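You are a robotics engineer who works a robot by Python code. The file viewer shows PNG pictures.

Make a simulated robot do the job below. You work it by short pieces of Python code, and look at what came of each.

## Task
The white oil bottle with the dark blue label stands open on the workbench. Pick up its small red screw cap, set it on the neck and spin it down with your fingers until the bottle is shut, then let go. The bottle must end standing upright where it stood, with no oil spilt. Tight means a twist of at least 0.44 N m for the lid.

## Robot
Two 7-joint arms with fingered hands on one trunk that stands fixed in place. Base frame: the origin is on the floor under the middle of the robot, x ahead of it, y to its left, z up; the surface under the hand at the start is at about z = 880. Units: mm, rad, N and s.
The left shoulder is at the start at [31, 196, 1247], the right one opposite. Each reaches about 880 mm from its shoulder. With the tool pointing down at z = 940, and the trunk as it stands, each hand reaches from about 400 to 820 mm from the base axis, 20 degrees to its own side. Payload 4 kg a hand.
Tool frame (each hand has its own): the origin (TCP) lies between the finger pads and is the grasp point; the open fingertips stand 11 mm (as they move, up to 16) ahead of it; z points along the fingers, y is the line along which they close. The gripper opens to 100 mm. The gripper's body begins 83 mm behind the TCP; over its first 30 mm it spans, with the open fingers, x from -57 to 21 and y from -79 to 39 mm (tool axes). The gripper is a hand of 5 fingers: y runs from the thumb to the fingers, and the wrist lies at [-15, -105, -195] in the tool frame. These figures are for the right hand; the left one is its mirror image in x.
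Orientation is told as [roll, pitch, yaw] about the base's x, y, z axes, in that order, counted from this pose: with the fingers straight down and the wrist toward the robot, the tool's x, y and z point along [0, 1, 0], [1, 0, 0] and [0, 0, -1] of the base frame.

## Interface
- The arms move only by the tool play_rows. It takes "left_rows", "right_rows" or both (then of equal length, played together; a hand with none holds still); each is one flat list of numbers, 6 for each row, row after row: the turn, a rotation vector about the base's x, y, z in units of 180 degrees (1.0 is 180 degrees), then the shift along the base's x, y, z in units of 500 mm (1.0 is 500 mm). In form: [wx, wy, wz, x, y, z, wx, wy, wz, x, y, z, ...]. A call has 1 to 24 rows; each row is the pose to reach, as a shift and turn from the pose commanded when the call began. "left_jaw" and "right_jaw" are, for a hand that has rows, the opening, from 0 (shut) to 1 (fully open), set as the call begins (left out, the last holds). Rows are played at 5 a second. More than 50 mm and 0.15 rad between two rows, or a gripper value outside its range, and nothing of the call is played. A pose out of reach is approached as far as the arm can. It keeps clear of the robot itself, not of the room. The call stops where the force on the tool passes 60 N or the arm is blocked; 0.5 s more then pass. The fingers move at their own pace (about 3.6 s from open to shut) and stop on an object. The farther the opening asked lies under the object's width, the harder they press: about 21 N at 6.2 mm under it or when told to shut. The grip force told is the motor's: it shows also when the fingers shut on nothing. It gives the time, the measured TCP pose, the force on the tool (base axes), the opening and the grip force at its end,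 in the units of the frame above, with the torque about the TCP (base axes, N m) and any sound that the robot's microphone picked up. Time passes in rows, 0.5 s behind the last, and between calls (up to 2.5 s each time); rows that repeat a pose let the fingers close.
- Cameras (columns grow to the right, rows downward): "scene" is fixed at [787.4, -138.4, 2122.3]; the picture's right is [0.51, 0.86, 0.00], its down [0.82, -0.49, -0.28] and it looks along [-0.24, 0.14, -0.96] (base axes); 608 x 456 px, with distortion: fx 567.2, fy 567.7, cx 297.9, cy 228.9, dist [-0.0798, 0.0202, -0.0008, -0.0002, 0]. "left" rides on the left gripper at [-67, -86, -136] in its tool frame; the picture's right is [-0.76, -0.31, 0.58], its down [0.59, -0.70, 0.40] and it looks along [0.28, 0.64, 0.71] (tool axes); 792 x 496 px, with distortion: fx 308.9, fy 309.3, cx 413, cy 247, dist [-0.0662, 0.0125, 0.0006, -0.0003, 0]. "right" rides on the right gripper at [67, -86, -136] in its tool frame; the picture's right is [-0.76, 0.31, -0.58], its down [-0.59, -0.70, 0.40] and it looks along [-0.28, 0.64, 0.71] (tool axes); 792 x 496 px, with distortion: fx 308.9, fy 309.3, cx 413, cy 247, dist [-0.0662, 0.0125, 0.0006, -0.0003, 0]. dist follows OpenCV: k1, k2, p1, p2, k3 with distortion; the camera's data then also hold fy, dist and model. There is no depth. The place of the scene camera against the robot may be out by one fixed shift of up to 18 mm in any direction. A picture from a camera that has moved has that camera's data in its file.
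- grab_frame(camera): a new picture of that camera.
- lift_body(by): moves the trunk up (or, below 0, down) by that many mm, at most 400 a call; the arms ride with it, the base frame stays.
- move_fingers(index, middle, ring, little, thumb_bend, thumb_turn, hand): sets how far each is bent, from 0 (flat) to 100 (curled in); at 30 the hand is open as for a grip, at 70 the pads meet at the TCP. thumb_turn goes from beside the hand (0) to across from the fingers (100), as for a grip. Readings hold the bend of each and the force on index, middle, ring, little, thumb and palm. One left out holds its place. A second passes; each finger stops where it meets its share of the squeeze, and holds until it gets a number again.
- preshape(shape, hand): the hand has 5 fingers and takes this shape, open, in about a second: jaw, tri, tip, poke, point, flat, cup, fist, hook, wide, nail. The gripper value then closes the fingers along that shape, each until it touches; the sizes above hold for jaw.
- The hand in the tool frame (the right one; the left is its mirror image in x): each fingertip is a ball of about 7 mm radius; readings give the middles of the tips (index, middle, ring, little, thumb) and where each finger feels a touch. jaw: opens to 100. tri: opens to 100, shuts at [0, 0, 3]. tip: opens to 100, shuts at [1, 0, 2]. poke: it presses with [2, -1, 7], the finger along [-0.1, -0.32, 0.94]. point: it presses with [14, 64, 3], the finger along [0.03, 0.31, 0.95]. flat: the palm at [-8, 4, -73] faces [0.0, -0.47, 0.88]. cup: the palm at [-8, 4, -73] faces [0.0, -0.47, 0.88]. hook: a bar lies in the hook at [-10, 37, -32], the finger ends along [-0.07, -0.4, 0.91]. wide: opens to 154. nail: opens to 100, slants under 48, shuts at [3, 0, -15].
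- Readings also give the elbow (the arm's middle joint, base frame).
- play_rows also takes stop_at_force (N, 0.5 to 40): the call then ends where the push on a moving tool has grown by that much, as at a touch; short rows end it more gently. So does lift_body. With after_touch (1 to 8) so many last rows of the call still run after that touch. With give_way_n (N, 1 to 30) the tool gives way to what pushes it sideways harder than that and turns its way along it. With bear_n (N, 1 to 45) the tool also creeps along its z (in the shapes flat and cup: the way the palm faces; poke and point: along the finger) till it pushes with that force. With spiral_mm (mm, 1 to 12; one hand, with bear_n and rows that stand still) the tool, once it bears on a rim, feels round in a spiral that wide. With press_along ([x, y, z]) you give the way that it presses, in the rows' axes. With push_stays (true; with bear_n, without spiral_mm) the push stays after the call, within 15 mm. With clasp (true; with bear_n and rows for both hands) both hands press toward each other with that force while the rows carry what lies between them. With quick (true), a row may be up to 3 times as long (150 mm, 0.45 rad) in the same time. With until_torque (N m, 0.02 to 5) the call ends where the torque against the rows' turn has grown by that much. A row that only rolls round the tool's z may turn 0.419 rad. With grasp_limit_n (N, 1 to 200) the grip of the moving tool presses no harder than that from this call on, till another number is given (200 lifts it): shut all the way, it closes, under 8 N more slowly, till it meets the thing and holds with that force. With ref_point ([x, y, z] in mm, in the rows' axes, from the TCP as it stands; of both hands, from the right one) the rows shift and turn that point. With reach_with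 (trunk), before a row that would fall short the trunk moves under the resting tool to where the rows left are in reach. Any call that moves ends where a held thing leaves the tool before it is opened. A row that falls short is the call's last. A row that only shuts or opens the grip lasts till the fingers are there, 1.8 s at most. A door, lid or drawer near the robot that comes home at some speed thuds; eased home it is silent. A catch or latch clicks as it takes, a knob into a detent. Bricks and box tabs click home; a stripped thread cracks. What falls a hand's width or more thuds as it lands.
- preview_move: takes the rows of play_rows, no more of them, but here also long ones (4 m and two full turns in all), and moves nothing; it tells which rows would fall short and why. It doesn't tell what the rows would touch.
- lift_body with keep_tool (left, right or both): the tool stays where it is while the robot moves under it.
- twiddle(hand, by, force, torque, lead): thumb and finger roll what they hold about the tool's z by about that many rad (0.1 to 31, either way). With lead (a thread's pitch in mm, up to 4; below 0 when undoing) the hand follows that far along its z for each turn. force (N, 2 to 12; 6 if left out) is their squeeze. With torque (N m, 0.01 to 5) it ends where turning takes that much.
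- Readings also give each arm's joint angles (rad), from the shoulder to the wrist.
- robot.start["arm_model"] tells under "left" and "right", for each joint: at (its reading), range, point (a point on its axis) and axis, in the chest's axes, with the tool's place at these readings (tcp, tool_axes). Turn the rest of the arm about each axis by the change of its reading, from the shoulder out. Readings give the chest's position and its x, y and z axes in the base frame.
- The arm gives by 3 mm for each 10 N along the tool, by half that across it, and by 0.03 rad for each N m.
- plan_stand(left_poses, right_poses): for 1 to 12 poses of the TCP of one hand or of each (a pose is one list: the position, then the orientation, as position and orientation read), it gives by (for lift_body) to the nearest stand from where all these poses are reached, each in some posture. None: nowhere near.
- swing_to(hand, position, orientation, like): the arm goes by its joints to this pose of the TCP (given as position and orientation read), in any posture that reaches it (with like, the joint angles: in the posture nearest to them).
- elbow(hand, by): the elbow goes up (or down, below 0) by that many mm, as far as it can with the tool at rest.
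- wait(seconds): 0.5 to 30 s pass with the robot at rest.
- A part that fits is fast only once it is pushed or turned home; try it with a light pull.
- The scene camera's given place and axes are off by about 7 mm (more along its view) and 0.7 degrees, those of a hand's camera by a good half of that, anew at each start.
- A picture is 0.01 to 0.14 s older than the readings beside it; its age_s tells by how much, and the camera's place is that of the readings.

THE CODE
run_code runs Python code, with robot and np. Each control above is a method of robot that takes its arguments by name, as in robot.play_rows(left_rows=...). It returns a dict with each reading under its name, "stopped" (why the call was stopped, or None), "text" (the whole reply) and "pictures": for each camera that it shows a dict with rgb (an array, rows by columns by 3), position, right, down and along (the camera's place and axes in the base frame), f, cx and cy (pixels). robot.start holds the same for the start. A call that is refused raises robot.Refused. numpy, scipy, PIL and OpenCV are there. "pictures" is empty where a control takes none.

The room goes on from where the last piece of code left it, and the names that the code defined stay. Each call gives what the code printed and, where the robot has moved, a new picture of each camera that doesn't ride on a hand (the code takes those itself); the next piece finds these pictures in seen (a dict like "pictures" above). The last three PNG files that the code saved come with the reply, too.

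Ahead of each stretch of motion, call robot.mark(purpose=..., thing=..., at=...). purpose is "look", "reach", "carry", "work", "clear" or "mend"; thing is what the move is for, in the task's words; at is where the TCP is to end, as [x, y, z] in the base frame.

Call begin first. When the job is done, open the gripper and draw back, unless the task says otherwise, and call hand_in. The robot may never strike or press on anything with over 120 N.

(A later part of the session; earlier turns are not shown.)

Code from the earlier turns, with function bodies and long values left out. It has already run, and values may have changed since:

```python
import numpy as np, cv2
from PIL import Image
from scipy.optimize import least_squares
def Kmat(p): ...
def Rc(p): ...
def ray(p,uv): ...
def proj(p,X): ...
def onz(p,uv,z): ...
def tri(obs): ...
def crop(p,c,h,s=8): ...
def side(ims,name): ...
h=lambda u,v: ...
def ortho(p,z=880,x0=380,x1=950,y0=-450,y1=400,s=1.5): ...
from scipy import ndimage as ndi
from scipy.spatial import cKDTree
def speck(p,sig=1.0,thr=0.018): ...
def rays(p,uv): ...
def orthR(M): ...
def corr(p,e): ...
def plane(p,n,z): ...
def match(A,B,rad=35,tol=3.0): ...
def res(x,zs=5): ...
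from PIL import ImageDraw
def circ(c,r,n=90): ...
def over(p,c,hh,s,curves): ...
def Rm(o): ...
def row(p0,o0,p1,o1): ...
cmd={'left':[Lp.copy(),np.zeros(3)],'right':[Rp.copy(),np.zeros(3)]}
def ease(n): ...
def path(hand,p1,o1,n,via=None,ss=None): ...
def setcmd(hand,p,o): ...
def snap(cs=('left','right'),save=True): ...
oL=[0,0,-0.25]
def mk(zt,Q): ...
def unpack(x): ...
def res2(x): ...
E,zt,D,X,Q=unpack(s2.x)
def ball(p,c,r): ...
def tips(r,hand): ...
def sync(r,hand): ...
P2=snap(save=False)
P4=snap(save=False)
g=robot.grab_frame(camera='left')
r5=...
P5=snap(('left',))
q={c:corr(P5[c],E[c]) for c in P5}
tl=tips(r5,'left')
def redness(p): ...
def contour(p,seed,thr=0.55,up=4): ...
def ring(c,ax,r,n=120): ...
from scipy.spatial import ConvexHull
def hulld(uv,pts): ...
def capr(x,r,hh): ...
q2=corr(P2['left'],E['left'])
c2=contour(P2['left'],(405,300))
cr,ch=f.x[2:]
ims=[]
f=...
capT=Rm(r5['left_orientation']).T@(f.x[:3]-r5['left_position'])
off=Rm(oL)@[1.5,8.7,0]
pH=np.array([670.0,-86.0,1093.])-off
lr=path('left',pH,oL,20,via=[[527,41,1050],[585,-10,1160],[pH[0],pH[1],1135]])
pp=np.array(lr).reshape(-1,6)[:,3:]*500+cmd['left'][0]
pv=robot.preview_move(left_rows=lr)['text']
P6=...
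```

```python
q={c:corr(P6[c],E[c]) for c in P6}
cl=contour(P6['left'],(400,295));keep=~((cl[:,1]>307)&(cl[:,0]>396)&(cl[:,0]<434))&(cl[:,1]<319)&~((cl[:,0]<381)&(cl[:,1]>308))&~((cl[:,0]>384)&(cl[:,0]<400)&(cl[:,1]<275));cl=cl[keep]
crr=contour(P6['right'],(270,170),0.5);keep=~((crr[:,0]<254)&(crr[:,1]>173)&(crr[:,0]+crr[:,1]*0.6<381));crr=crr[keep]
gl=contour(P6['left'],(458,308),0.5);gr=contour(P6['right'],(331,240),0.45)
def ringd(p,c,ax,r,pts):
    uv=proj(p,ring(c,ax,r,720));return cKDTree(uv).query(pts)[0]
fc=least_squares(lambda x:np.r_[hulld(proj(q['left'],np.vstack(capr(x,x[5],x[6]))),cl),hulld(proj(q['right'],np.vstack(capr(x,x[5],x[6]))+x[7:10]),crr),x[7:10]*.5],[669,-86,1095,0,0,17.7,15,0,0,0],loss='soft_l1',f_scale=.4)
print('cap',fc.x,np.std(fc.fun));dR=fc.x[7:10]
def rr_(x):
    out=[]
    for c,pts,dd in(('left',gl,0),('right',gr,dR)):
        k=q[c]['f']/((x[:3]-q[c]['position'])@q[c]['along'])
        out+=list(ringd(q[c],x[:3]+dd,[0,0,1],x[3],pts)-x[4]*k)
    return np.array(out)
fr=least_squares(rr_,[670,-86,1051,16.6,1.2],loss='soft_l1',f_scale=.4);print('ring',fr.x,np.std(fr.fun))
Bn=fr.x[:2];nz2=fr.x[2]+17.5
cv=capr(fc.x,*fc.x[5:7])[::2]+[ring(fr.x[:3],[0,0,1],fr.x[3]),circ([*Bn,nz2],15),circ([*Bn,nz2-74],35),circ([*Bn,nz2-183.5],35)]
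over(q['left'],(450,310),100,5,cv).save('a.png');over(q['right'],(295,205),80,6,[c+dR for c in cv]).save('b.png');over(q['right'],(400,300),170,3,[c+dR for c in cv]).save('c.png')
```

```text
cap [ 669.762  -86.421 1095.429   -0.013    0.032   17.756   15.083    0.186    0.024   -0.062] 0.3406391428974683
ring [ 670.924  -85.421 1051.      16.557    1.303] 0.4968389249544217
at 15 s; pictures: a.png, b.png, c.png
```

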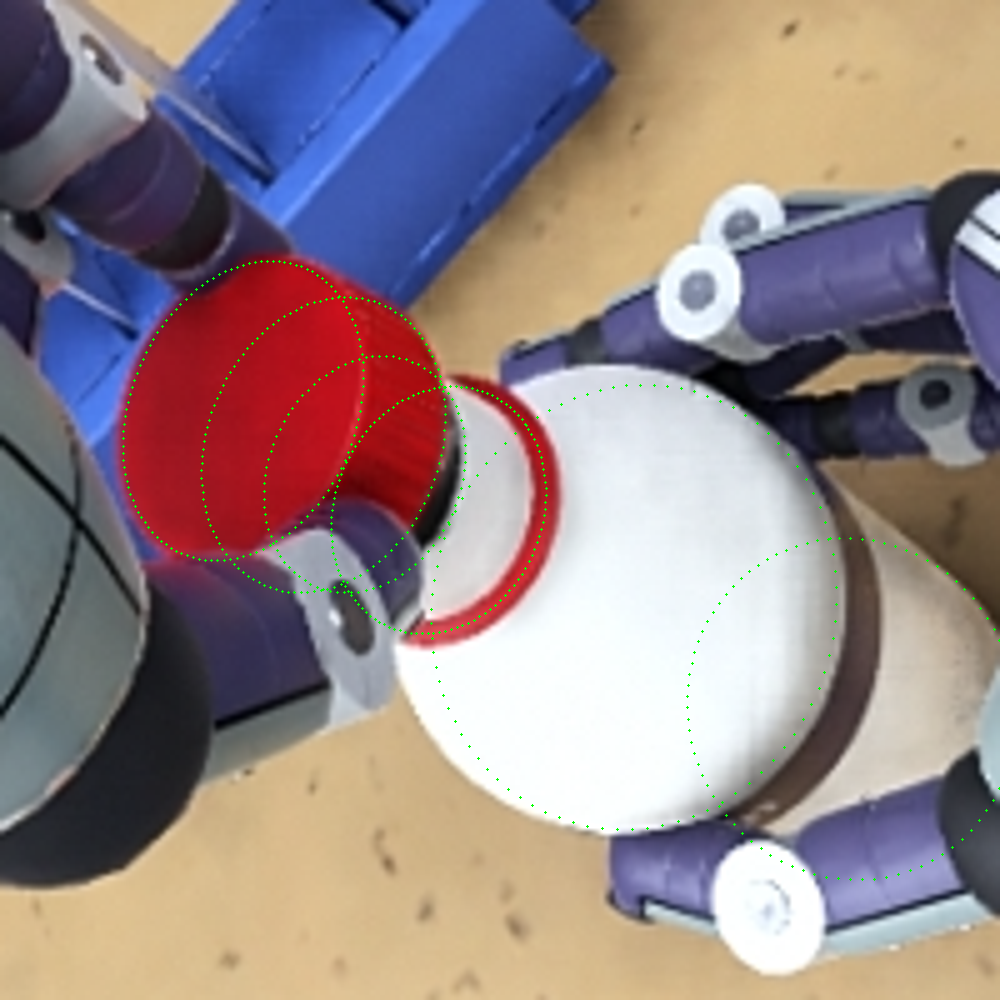

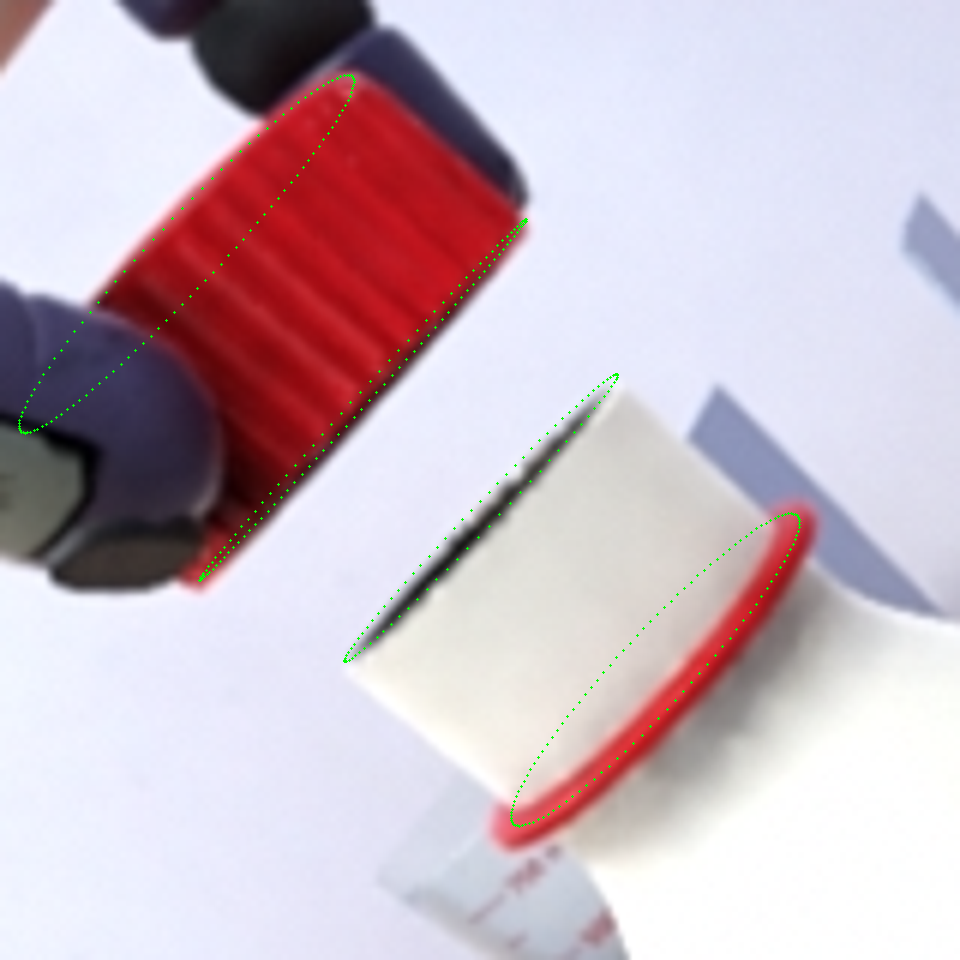

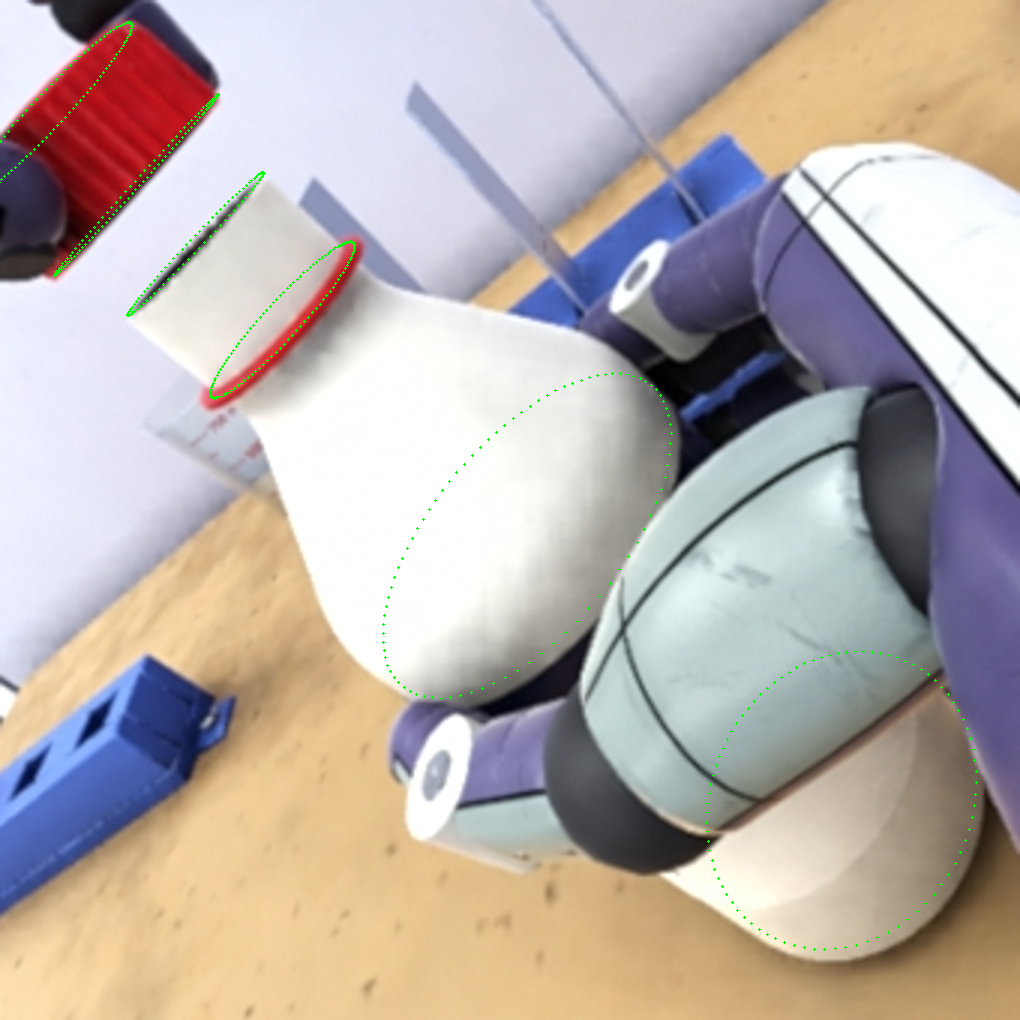

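```python
rows=[]
for dz in [4,8,11,13,15,17,19,21,23,25]:
    k=min(1,dz/8);rows+=[0.02*k/np.pi,0,0,0.7*k/500,1.0*k/500,-dz/500]
robot.mark(purpose='carry',thing='red screw cap',at=[661,-84,1072])
r7=robot.play_rows(left_rows=rows,stop_at_force=4)
print(r7['text'])
P7=snap(save=False);q={c:corr(P7[c],E[c]) for c in P7}
over(q['left'],(430,300),80,6,[]).save('a.png');over(q['right'],(295,205),80,6,[circ([*Bn,nz2],15)]).save('b.png')
```

```text
clock: 17.3
left_position: [660.7, -85.2, 1080.5]
left_orientation: [0.016, 0.002, -0.252]
left_wrist_force: [-0.3, -0.2, 0.3]
left_moment: [-0.01, 0.0, 0.04]
left_finger_gap: 33.9
left_finger_force: 21.2
left_shape: tip
left_bend: [49.0, 100.0, 100.0, 100.0, 66.0, 100.0]
left_finger forces: [18.4, 0.1, 0.0, 0.0, 18.4, 0.1]
left_fingertips: [[-1.1, 31.4, 3.7], [8.1, -15.0, -48.3], [22.5, -19.0, -55.2], [32.2, -17.8, -62.7], [-1.4, -11.6, 1.7]]
left_touch: [[-1.7, 27.9, 0.5], -, -, -, [1.2, -7.6, 1.9]]
left_joint angles: [1.393, 0.065, -1.1, 1.166, 0.744, -1.405, 0.695]
left_elbow: [372.5, 189.2, 1186.6]
right_position: [671.7, -83.2, 990.8]
right_orientation: [1.424, 0.001, -0.499]
right_wrist_force: [-1.0, 1.0, 0.2]
right_moment: [0.03, -0.02, 0.01]
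right_finger_gap: 60.4
right_finger_force: 21.3
right_shape: jaw
right_bend: [44.0, 44.0, 44.0, 48.0, 47.0, 100.0]
right_finger forces: [11.4, 5.4, 2.8, 0.4, 20.3, 0.0]
right_fingertips: [[6.8, 39.7, 4.3], [-11.2, 39.0, 3.1], [-28.3, 39.6, -0.3], [-42.9, 37.1, -12.1], [-0.5, -38.2, 3.7]]
right_touch: [[5.9, 34.6, -1.4], [-11.6, 35.7, 2.1], [-28.2, 35.6, 1.9], [-43.3, 30.4, -12.5], [-0.1, -32.7, 2.0]]
right_joint angles: [0.401, 0.211, -0.215, 1.545, 0.77, -0.452, 1.011]
right_elbow: [177.5, -262.5, 943.3]
left joints allow a turn about the tool's z of: [1.222, -1.047]
trunk travel left (down, up): [-446.0, 301.0]
chest position: [11.6, 0.0, 1249.3]
chest axes: [[0.9993, -0.0001, -0.0382], [0.0001, 1.0, 0.0], [0.0382, 0.0, 0.9993]]
stopped in row 7 (left hand): the force on the tool changed by as much as was asked; the commanded pose now lies on the row's line, as far along as the tool got
at 17 s; pictures: scene, a.png, b.png
```

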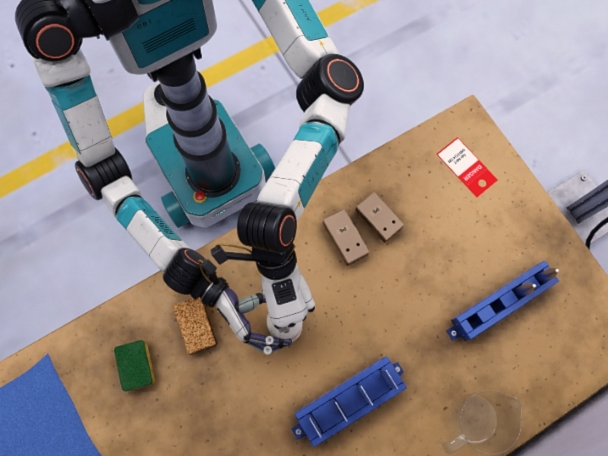

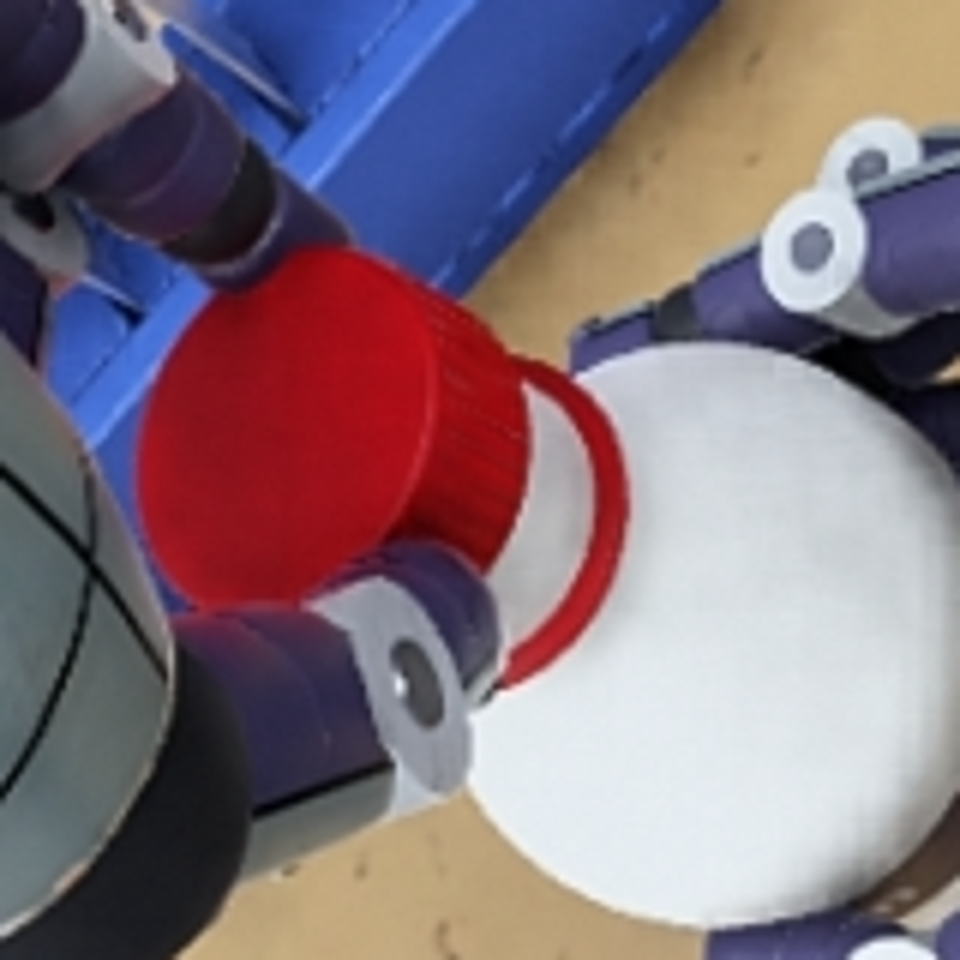

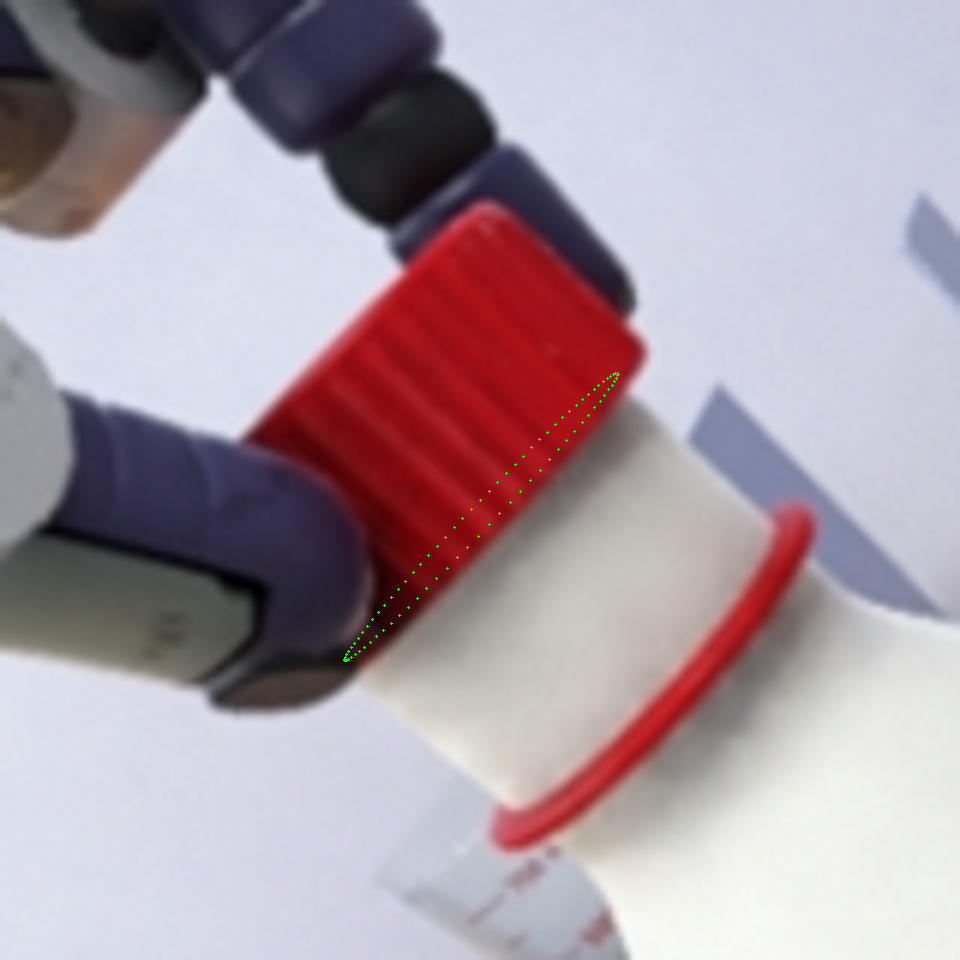

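```python
cl=contour(P7['left'],(400,295));keep=~((cl[:,1]>307)&(cl[:,0]>396)&(cl[:,0]<434))&(cl[:,1]<319)&~((cl[:,0]<381)&(cl[:,1]>308))&~((cl[:,0]>384)&(cl[:,0]<400)&(cl[:,1]<275))
ringmask=(cl[:,0]>441)|((cl[:,0]>433)&(cl[:,1]>322))
gl=cl[ringmask];cl=cl[keep&~ringmask&~((cl[:,0]>433)&(cl[:,1]<285))]
crr=contour(P7['right'],(290,190),0.5);keep=~((crr[:,0]<280)&(crr[:,1]>196));crr=crr[keep]
gr=contour(P7['right'],(331,240),0.45)
fc=least_squares(lambda x:np.r_[hulld(proj(q['left'],np.vstack(capr(x,x[5],x[6]))),cl),hulld(proj(q['right'],np.vstack(capr(x,x[5],x[6]))+x[7:10]),crr),x[7:10]*.5],[670,-86,1083,0,0,17.7,15,0,0,0],loss='soft_l1',f_scale=.4)
print('cap',fc.x,np.std(fc.fun));dR=fc.x[7:10]
fr=least_squares(rr_,[670,-86,1051,16.6,1.2],loss='soft_l1',f_scale=.4);print('ring',fr.x,np.std(fr.fun))
Bn=fr.x[:2];nz2=fr.x[2]+17
cv=capr(fc.x,*fc.x[5:7])[::2]+[ring(fr.x[:3],[0,0,1],fr.x[3]),circ([*Bn,nz2-3],15)]
over(q['left'],(430,300),80,6,cv).save('a.png');over(q['right'],(295,205),80,6,[c+dR for c in cv]).save('b.png')
def upright(p,c,half=35,s=12):
    d=np.array(c)-p['position'];d[2]=0;d/=np.linalg.norm(d);rt=np.cross(d,[0,0,1.])
    a=np.arange(-half,half,1/s);A,Z=np.meshgrid(a,-a)
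    uv=proj(p,np.array(c)+A.reshape(-1,1)*rt+Z.reshape(-1,1)*[0,0,1.]).reshape(*A.shape,2).astype('f4')
    im=Image.fromarray(cv2.remap(p['rgb'],uv[...,0],uv[...,1],cv2.INTER_CUBIC));dr=ImageDraw.Draw(im)
    for x in (-17.8,-15,15,17.8): dr.line([((x+half)*s,0),((x+half)*s,im.height)],fill=(0,200,0))
    for z in range(-30,31,5): dr.line([(0,(half-z)*s),(25,(half-z)*s)],fill=(0,160,0));dr.text((28,(half-z)*s-5),f'{c[2]+z:.0f}',fill=(0,120,0))
    return im,rt
im,rt=upright(q['right'],[*(Bn+dR[:2]),1065]);im.save('c.png');print(rt)
```

```text
cap [ 669.549  -86.301 1083.473   -0.019    0.003   17.297   15.32    -0.286   -0.621    0.094] 0.4495632333296985
ring [ 668.858  -85.726 1051.248   16.404    1.288] 0.478804770143684
[ 0.459 -0.889  0.   ]
at 17 s; pictures: a.png, b.png, c.png
```

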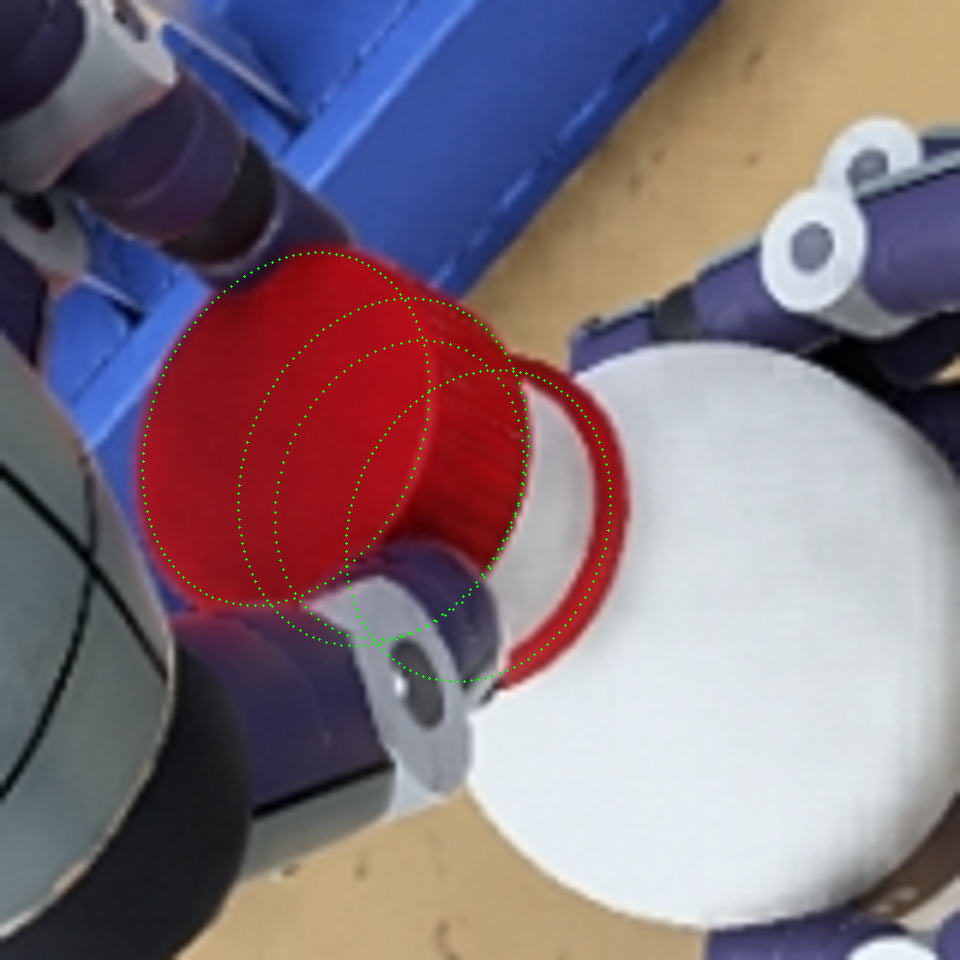

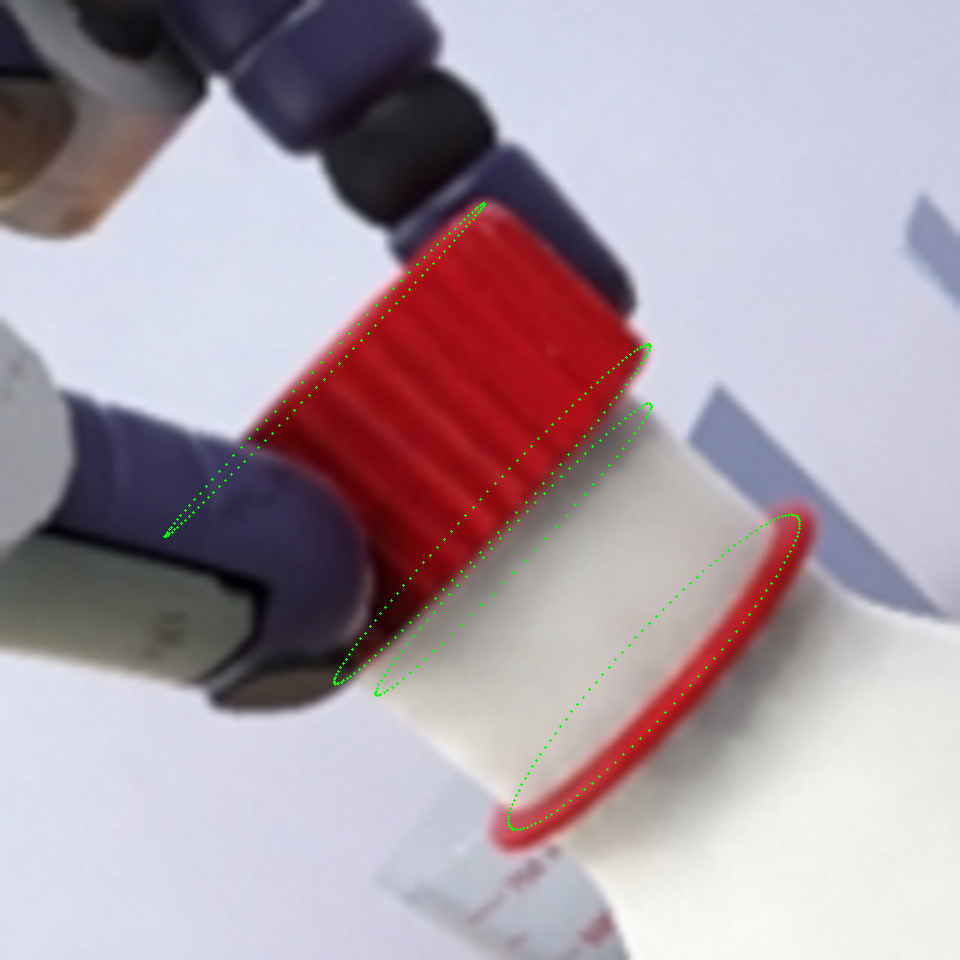

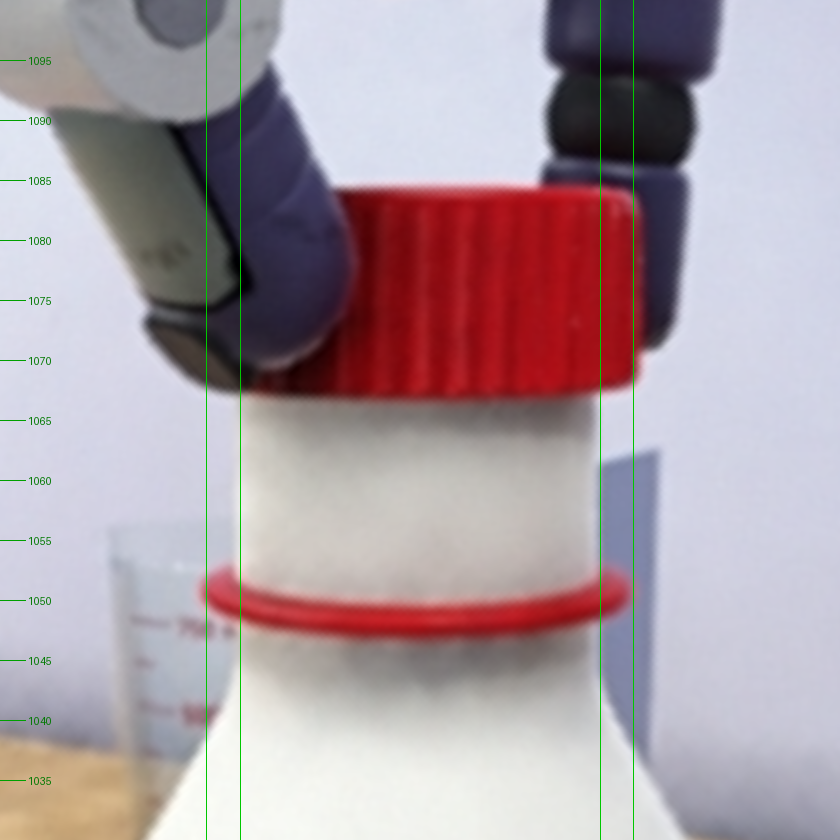

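```python
def short(r,keys=('position','orientation','wrist_force','mean force','moment','finger_gap','finger_force','bend','finger forces','fingertips','touch')):
    for l in r['text'].split('\n'):
        if not any(k in l for k in ('joint angles','_elbow','trunk travel','chest ','_shape')): print(l)
def look():
    P=snap(save=False);q={c:corr(P[c],E[c]) for c in P}
    side([over(q['left'],(430,300),84,5,[]),upright(q['right'],[*(Bn+dR[:2]),1065])[0]],'a.png');return P,q
robot.mark(purpose='carry',thing='red screw cap',at=[660,-84,1072])
r8=robot.play_rows(left_rows=[0,0,0,-0.8/500,1.1/500,0]*7,bear_n=4)
short(r8);P8,q=look()
```

```text
clock: 19.2
left_position: [660.4, -84.3, 1071.2]
left_orientation: [0.017, 0.005, -0.252]
left_wrist_force: [-0.2, -0.1, 4.4]
left_mean force: [0.29, -0.18, 1.26]
left_moment: [-0.01, 0.02, 0.04]
left_finger_gap: 33.9
left_finger_force: 20.5
left_bend: [49.0, 100.0, 100.0, 100.0, 63.0, 100.0]
left_finger forces: [18.0, 0.1, 0.0, 0.0, 18.2, 0.0]
left_fingertips: [[-1.1, 31.4, 3.7], [8.1, -15.0, -48.3], [22.5, -19.0, -55.2], [32.2, -17.8, -62.7], [-2.3, -11.7, 2.1]]
left_touch: [[-1.1, 27.2, -0.1], -, -, -, [-1.2, -7.0, 2.1]]
right_position: [671.8, -83.6, 991.0]
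right_orientation: [1.424, 0.001, -0.499]
right_wrist_force: [2.0, -0.1, 0.4]
right_mean force: [-0.21, 0.16, 0.3]
right_moment: [0.05, 0.0, 0.02]
right_finger_gap: 62.0
right_finger_force: 21.4
right_bend: [43.0, 44.0, 45.0, 46.0, 47.0, 100.0]
right_finger forces: [15.1, 4.8, 2.4, 0.0, 20.7, 0.1]
right_fingertips: [[6.8, 39.7, 4.3], [-11.2, 39.0, 3.1], [-27.3, 38.4, 0.5], [-43.7, 38.2, -14.4], [-0.5, -38.2, 3.7]]
right_touch: [[7.3, 32.1, -13.7], [-11.5, 34.9, 1.9], [-26.8, 34.5, 1.3], -, [0.5, -33.8, 1.7]]
left joints allow a turn about the tool's z of: [1.222, -1.047]
at 19 s; pictures: scene, a.png
```

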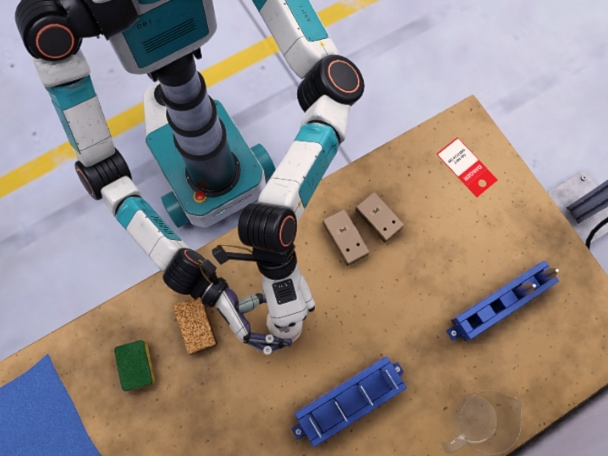

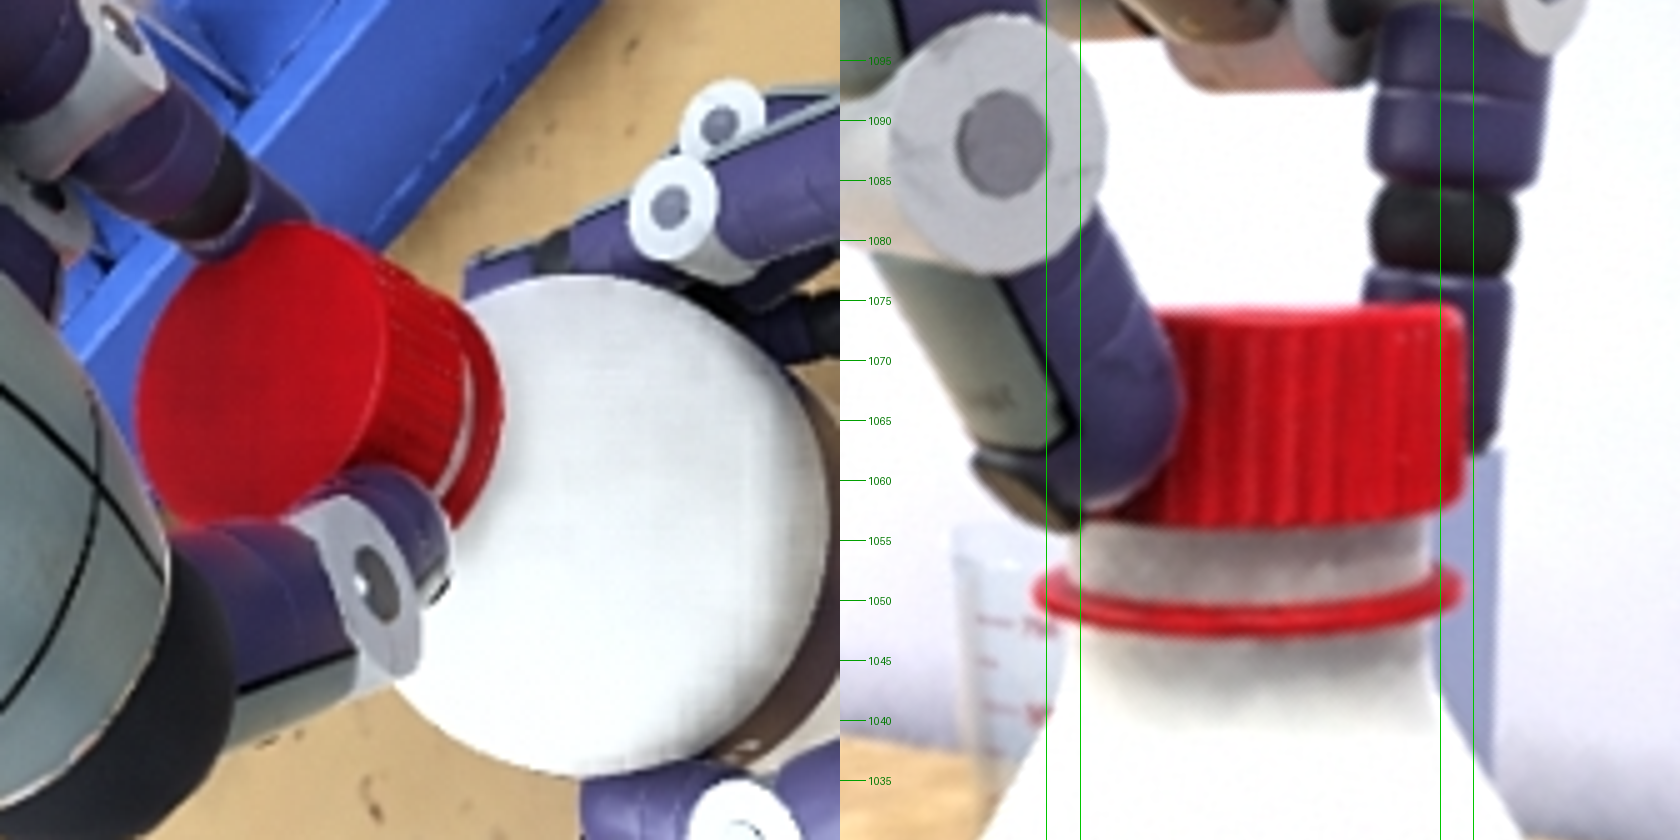

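```python
d=Rm([0,0,-0.252])@[1.2,10.0,0];rows=[]
for k in [0,0.15,0.4,0.65,0.88,1.0]: rows+=[-0.017*k/np.pi,-0.003*k/np.pi,0]+list(d*k/500)
robot.mark(purpose='work',thing='red screw cap',at=[670.3,-85.6,1071])
r9=robot.play_rows(left_rows=[float(v) for v in rows],left_jaw=0.54)
short(r9);P9,q=look()
```

```text
clock: 23.1
left_position: [670.8, -84.9, 1068.0]
left_orientation: [0.006, -0.004, -0.252]
left_wrist_force: [0.3, 0.3, -0.3]
left_moment: [0.01, 0.06, -0.01]
left_finger_gap: 52.7
left_finger_force: 0.1
left_bend: [48.0, 91.0, 94.0, 96.0, 48.0, 100.0]
left_finger forces: [0.0, 0.0, 0.1, 0.0, 0.1, 0.0]
left_fingertips: [[-0.5, 33.9, 3.9], [7.8, -12.7, -33.3], [22.9, -16.1, -40.5], [34.4, -15.8, -48.5], [-0.6, -33.7, 3.4]]
right_position: [672.0, -83.5, 990.6]
right_orientation: [1.424, -0.001, -0.499]
right_wrist_force: [0.6, -0.2, -0.7]
right_moment: [-0.03, -0.03, 0.01]
right_finger_gap: 61.7
right_finger_force: 20.9
right_bend: [43.0, 44.0, 45.0, 42.0, 47.0, 99.0]
right_finger forces: [15.1, 4.6, 2.5, 0.0, 21.8, 0.0]
right_fingertips: [[6.8, 39.7, 4.3], [-11.2, 39.0, 3.1], [-27.3, 38.4, 0.5], [-43.1, 42.7, -15.1], [-0.5, -38.2, 3.7]]
right_touch: [[6.9, 32.2, -13.4], [-11.1, 35.5, 2.5], [-26.5, 34.6, 0.8], -, [0.0, -33.7, 2.3]]
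left joints allow a turn about the tool's z of: [1.047, -1.047]
at 23 s; pictures: scene, a.png
```

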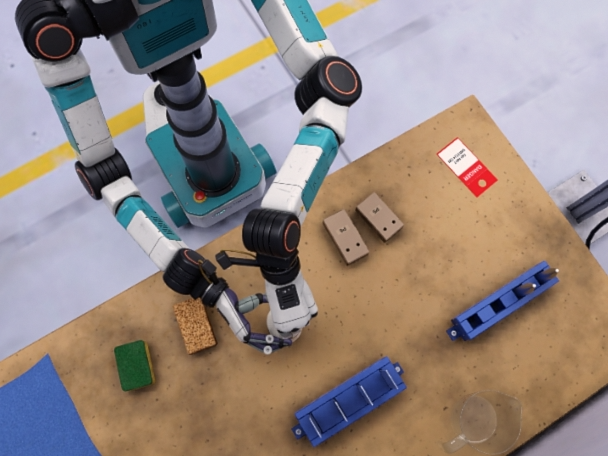

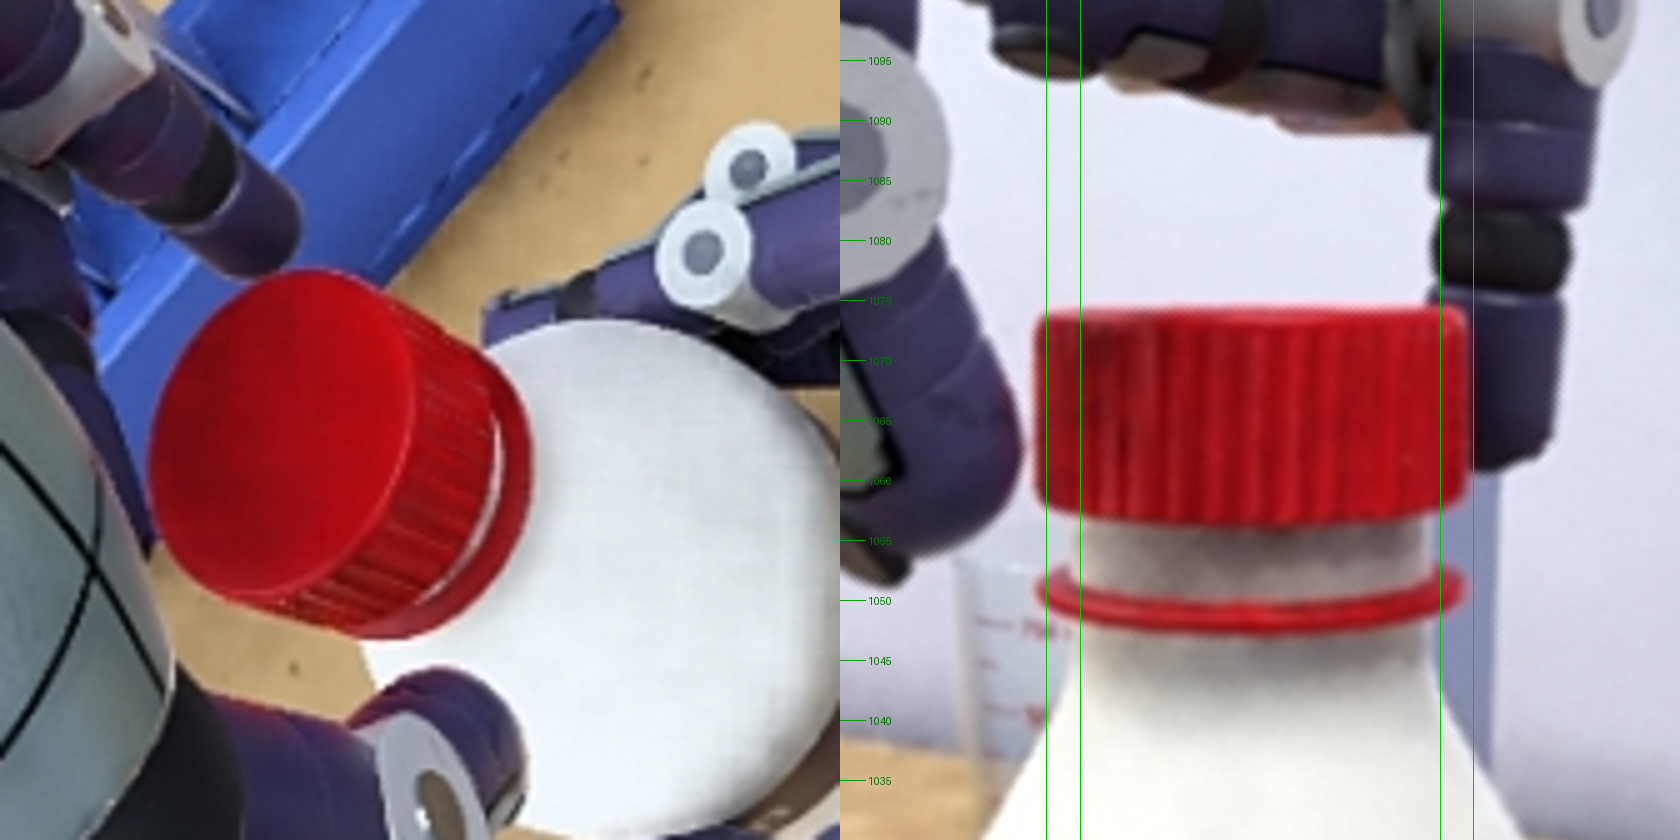

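```python
robot.mark(purpose='work',thing='red screw cap',at=[670.8,-85,1065])
r10=robot.twiddle(hand='left',by=9.0,force=7,torque=0.58,lead=2.0)
short(r10);P10,q=look()
```

```text
clock: 75.2
left_position: [667.2, -88.0, 1069.2]
left_orientation: [0.002, -0.008, -0.332]
left_wrist_force: [-0.5, 1.0, 0.1]
left_mean force: [-0.55, -0.52, 0.2]
left_moment: [-0.01, 0.04, -0.02]
left_finger_gap: 57.3
left_finger_force: 0.0
left_bend: [46.0, 92.0, 94.0, 96.0, 45.0, 100.0]
left_finger forces: [0.0, 0.1, 0.0, 0.0, 0.0, 0.0]
left_fingertips: [[-0.1, 37.1, 3.3], [8.9, -12.2, -33.3], [22.9, -16.0, -41.9], [33.1, -15.3, -50.6], [-0.8, -37.3, 3.1]]
right_position: [671.5, -83.3, 991.2]
right_orientation: [1.426, -0.001, -0.499]
right_wrist_force: [0.2, -0.7, 1.1]
right_mean force: [0.43, 0.29, 1.9]
right_moment: [0.06, -0.05, 0.0]
right_finger_gap: 62.5
right_finger_force: 21.4
right_bend: [43.0, 44.0, 44.0, 41.0, 46.0, 100.0]
right_finger forces: [14.1, 4.9, 1.9, 0.0, 20.1, 0.1]
right_fingertips: [[6.8, 39.7, 4.3], [-11.2, 39.0, 3.1], [-27.4, 40.7, 0.5], [-42.8, 44.1, -17.0], [-0.5, -38.2, 3.7]]
right_touch: [[6.6, 32.1, -12.5], [-11.2, 35.6, 2.4], [-26.7, 34.1, 1.9], -, [-0.3, -33.5, 2.1]]
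fingers rolled: 8.988
strokes: 14
at 75 s; pictures: scene, a.png
```

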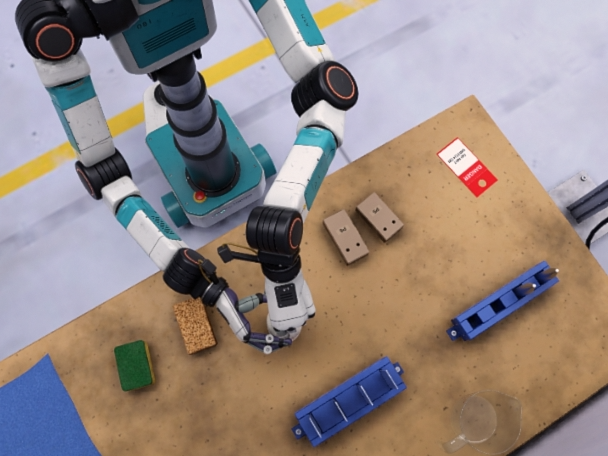

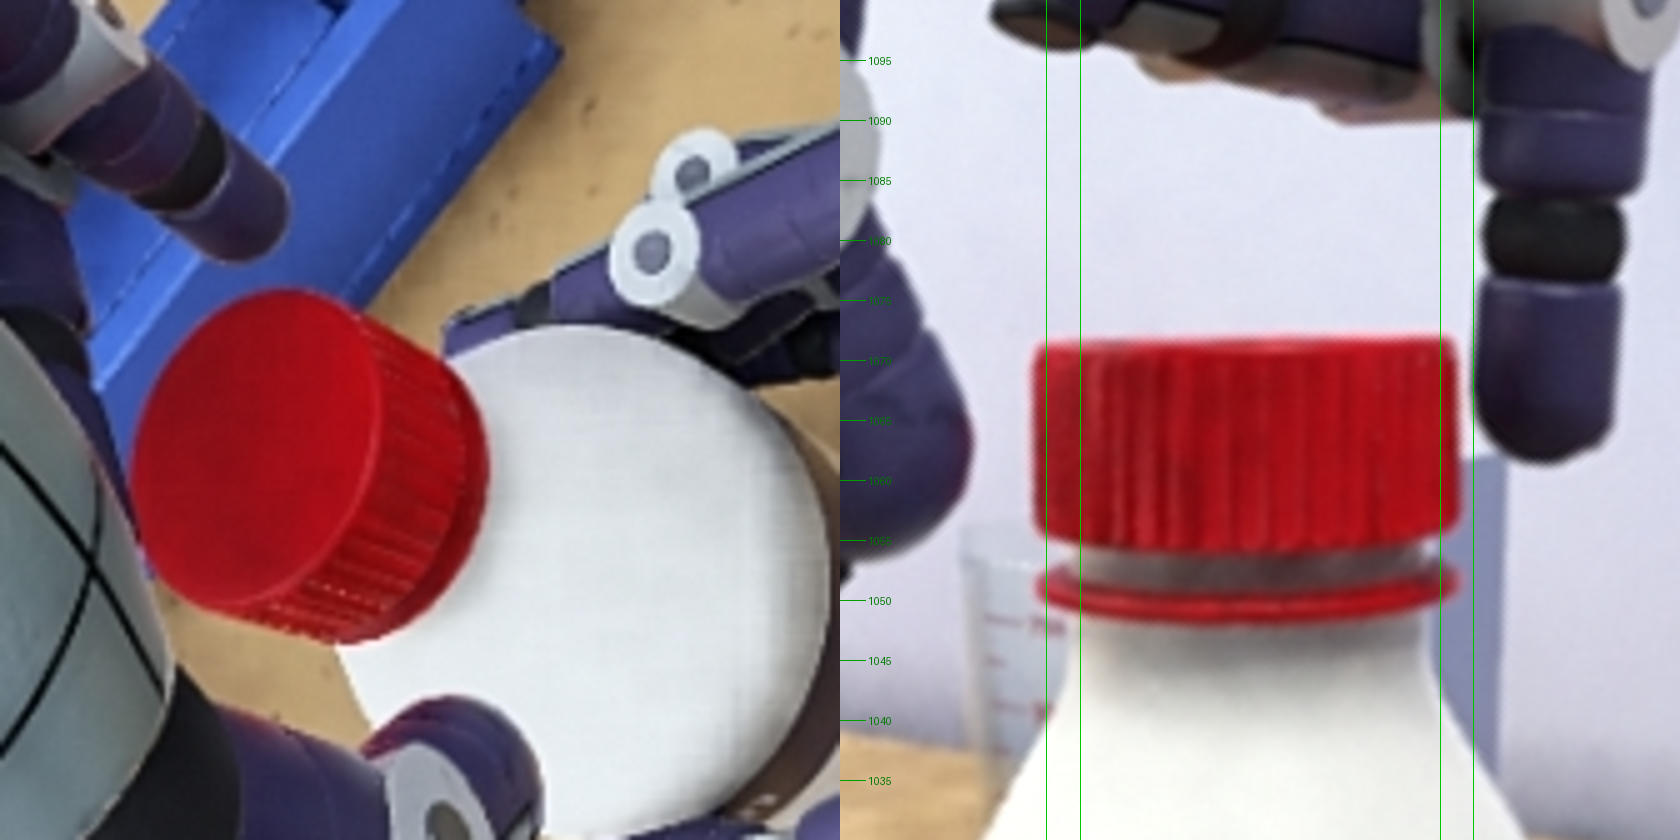

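```python
print(r10['stopped'],[k for k in r10 if not k.startswith(('left','right'))])
def fitcap(P,q,x0):
    cl=contour(P['left'],(400,305));crr=contour(P['right'],(300,215),0.5)
    ul=proj(q['left'],ring([*x0[:2],1051],[0,0,1],18))
    cl=cl[cl[:,0]<412]
    f=least_squares(lambda x:np.r_[hulld(proj(q['left'],np.vstack(capr(x,17.8,15.3))),cl),hulld(proj(q['right'],np.vstack(capr(x,17.8,15.3))+x[5:8]),crr),x[5:8]*1.5],[*x0,0,0,0,0,0],loss='soft_l1',f_scale=.4)
    return f.x,np.std(f.fun)
for PP,r in((P9,r9),(P10,r10)):
    qq={c:corr(PP[c],E[c]) for c in PP};x,e=fitcap(PP,qq,[670,-85,1072]);print(x,e,'tool',Rm(r['left_orientation']).T@(x[:3]-r['left_position']))
side([Image.fromarray(P9['right']['rgb']).crop((200,120,620,496)).resize((840,752),Image.LANCZOS),Image.fromarray(P10['right']['rgb']).crop((200,120,620,496)).resize((840,752),Image.LANCZOS)],'b.png')
side([crop(P9['left'],(470,320),105,4)[0],crop(P10['left'],(470,320),105,4)[0]],'c.png')
```

```text
None ['stopped', 'text', 'clock', 'trunk travel left (down, up)', 'chest position', 'chest axes', 'fingers rolled', 'strokes', 'pictures']
[ 668.613  -85.157 1073.145    0.002    0.015    0.009   -0.517    0.586] 0.4768629588808887 tool [-0.763 -2.033 -5.157]
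[ 671.764  -82.652 1070.435    0.005    0.023    0.52    -0.275    0.418] 0.3480784758833933 tool [ 6.546  2.581 -1.201]
at 75 s; pictures: b.png, c.png
```

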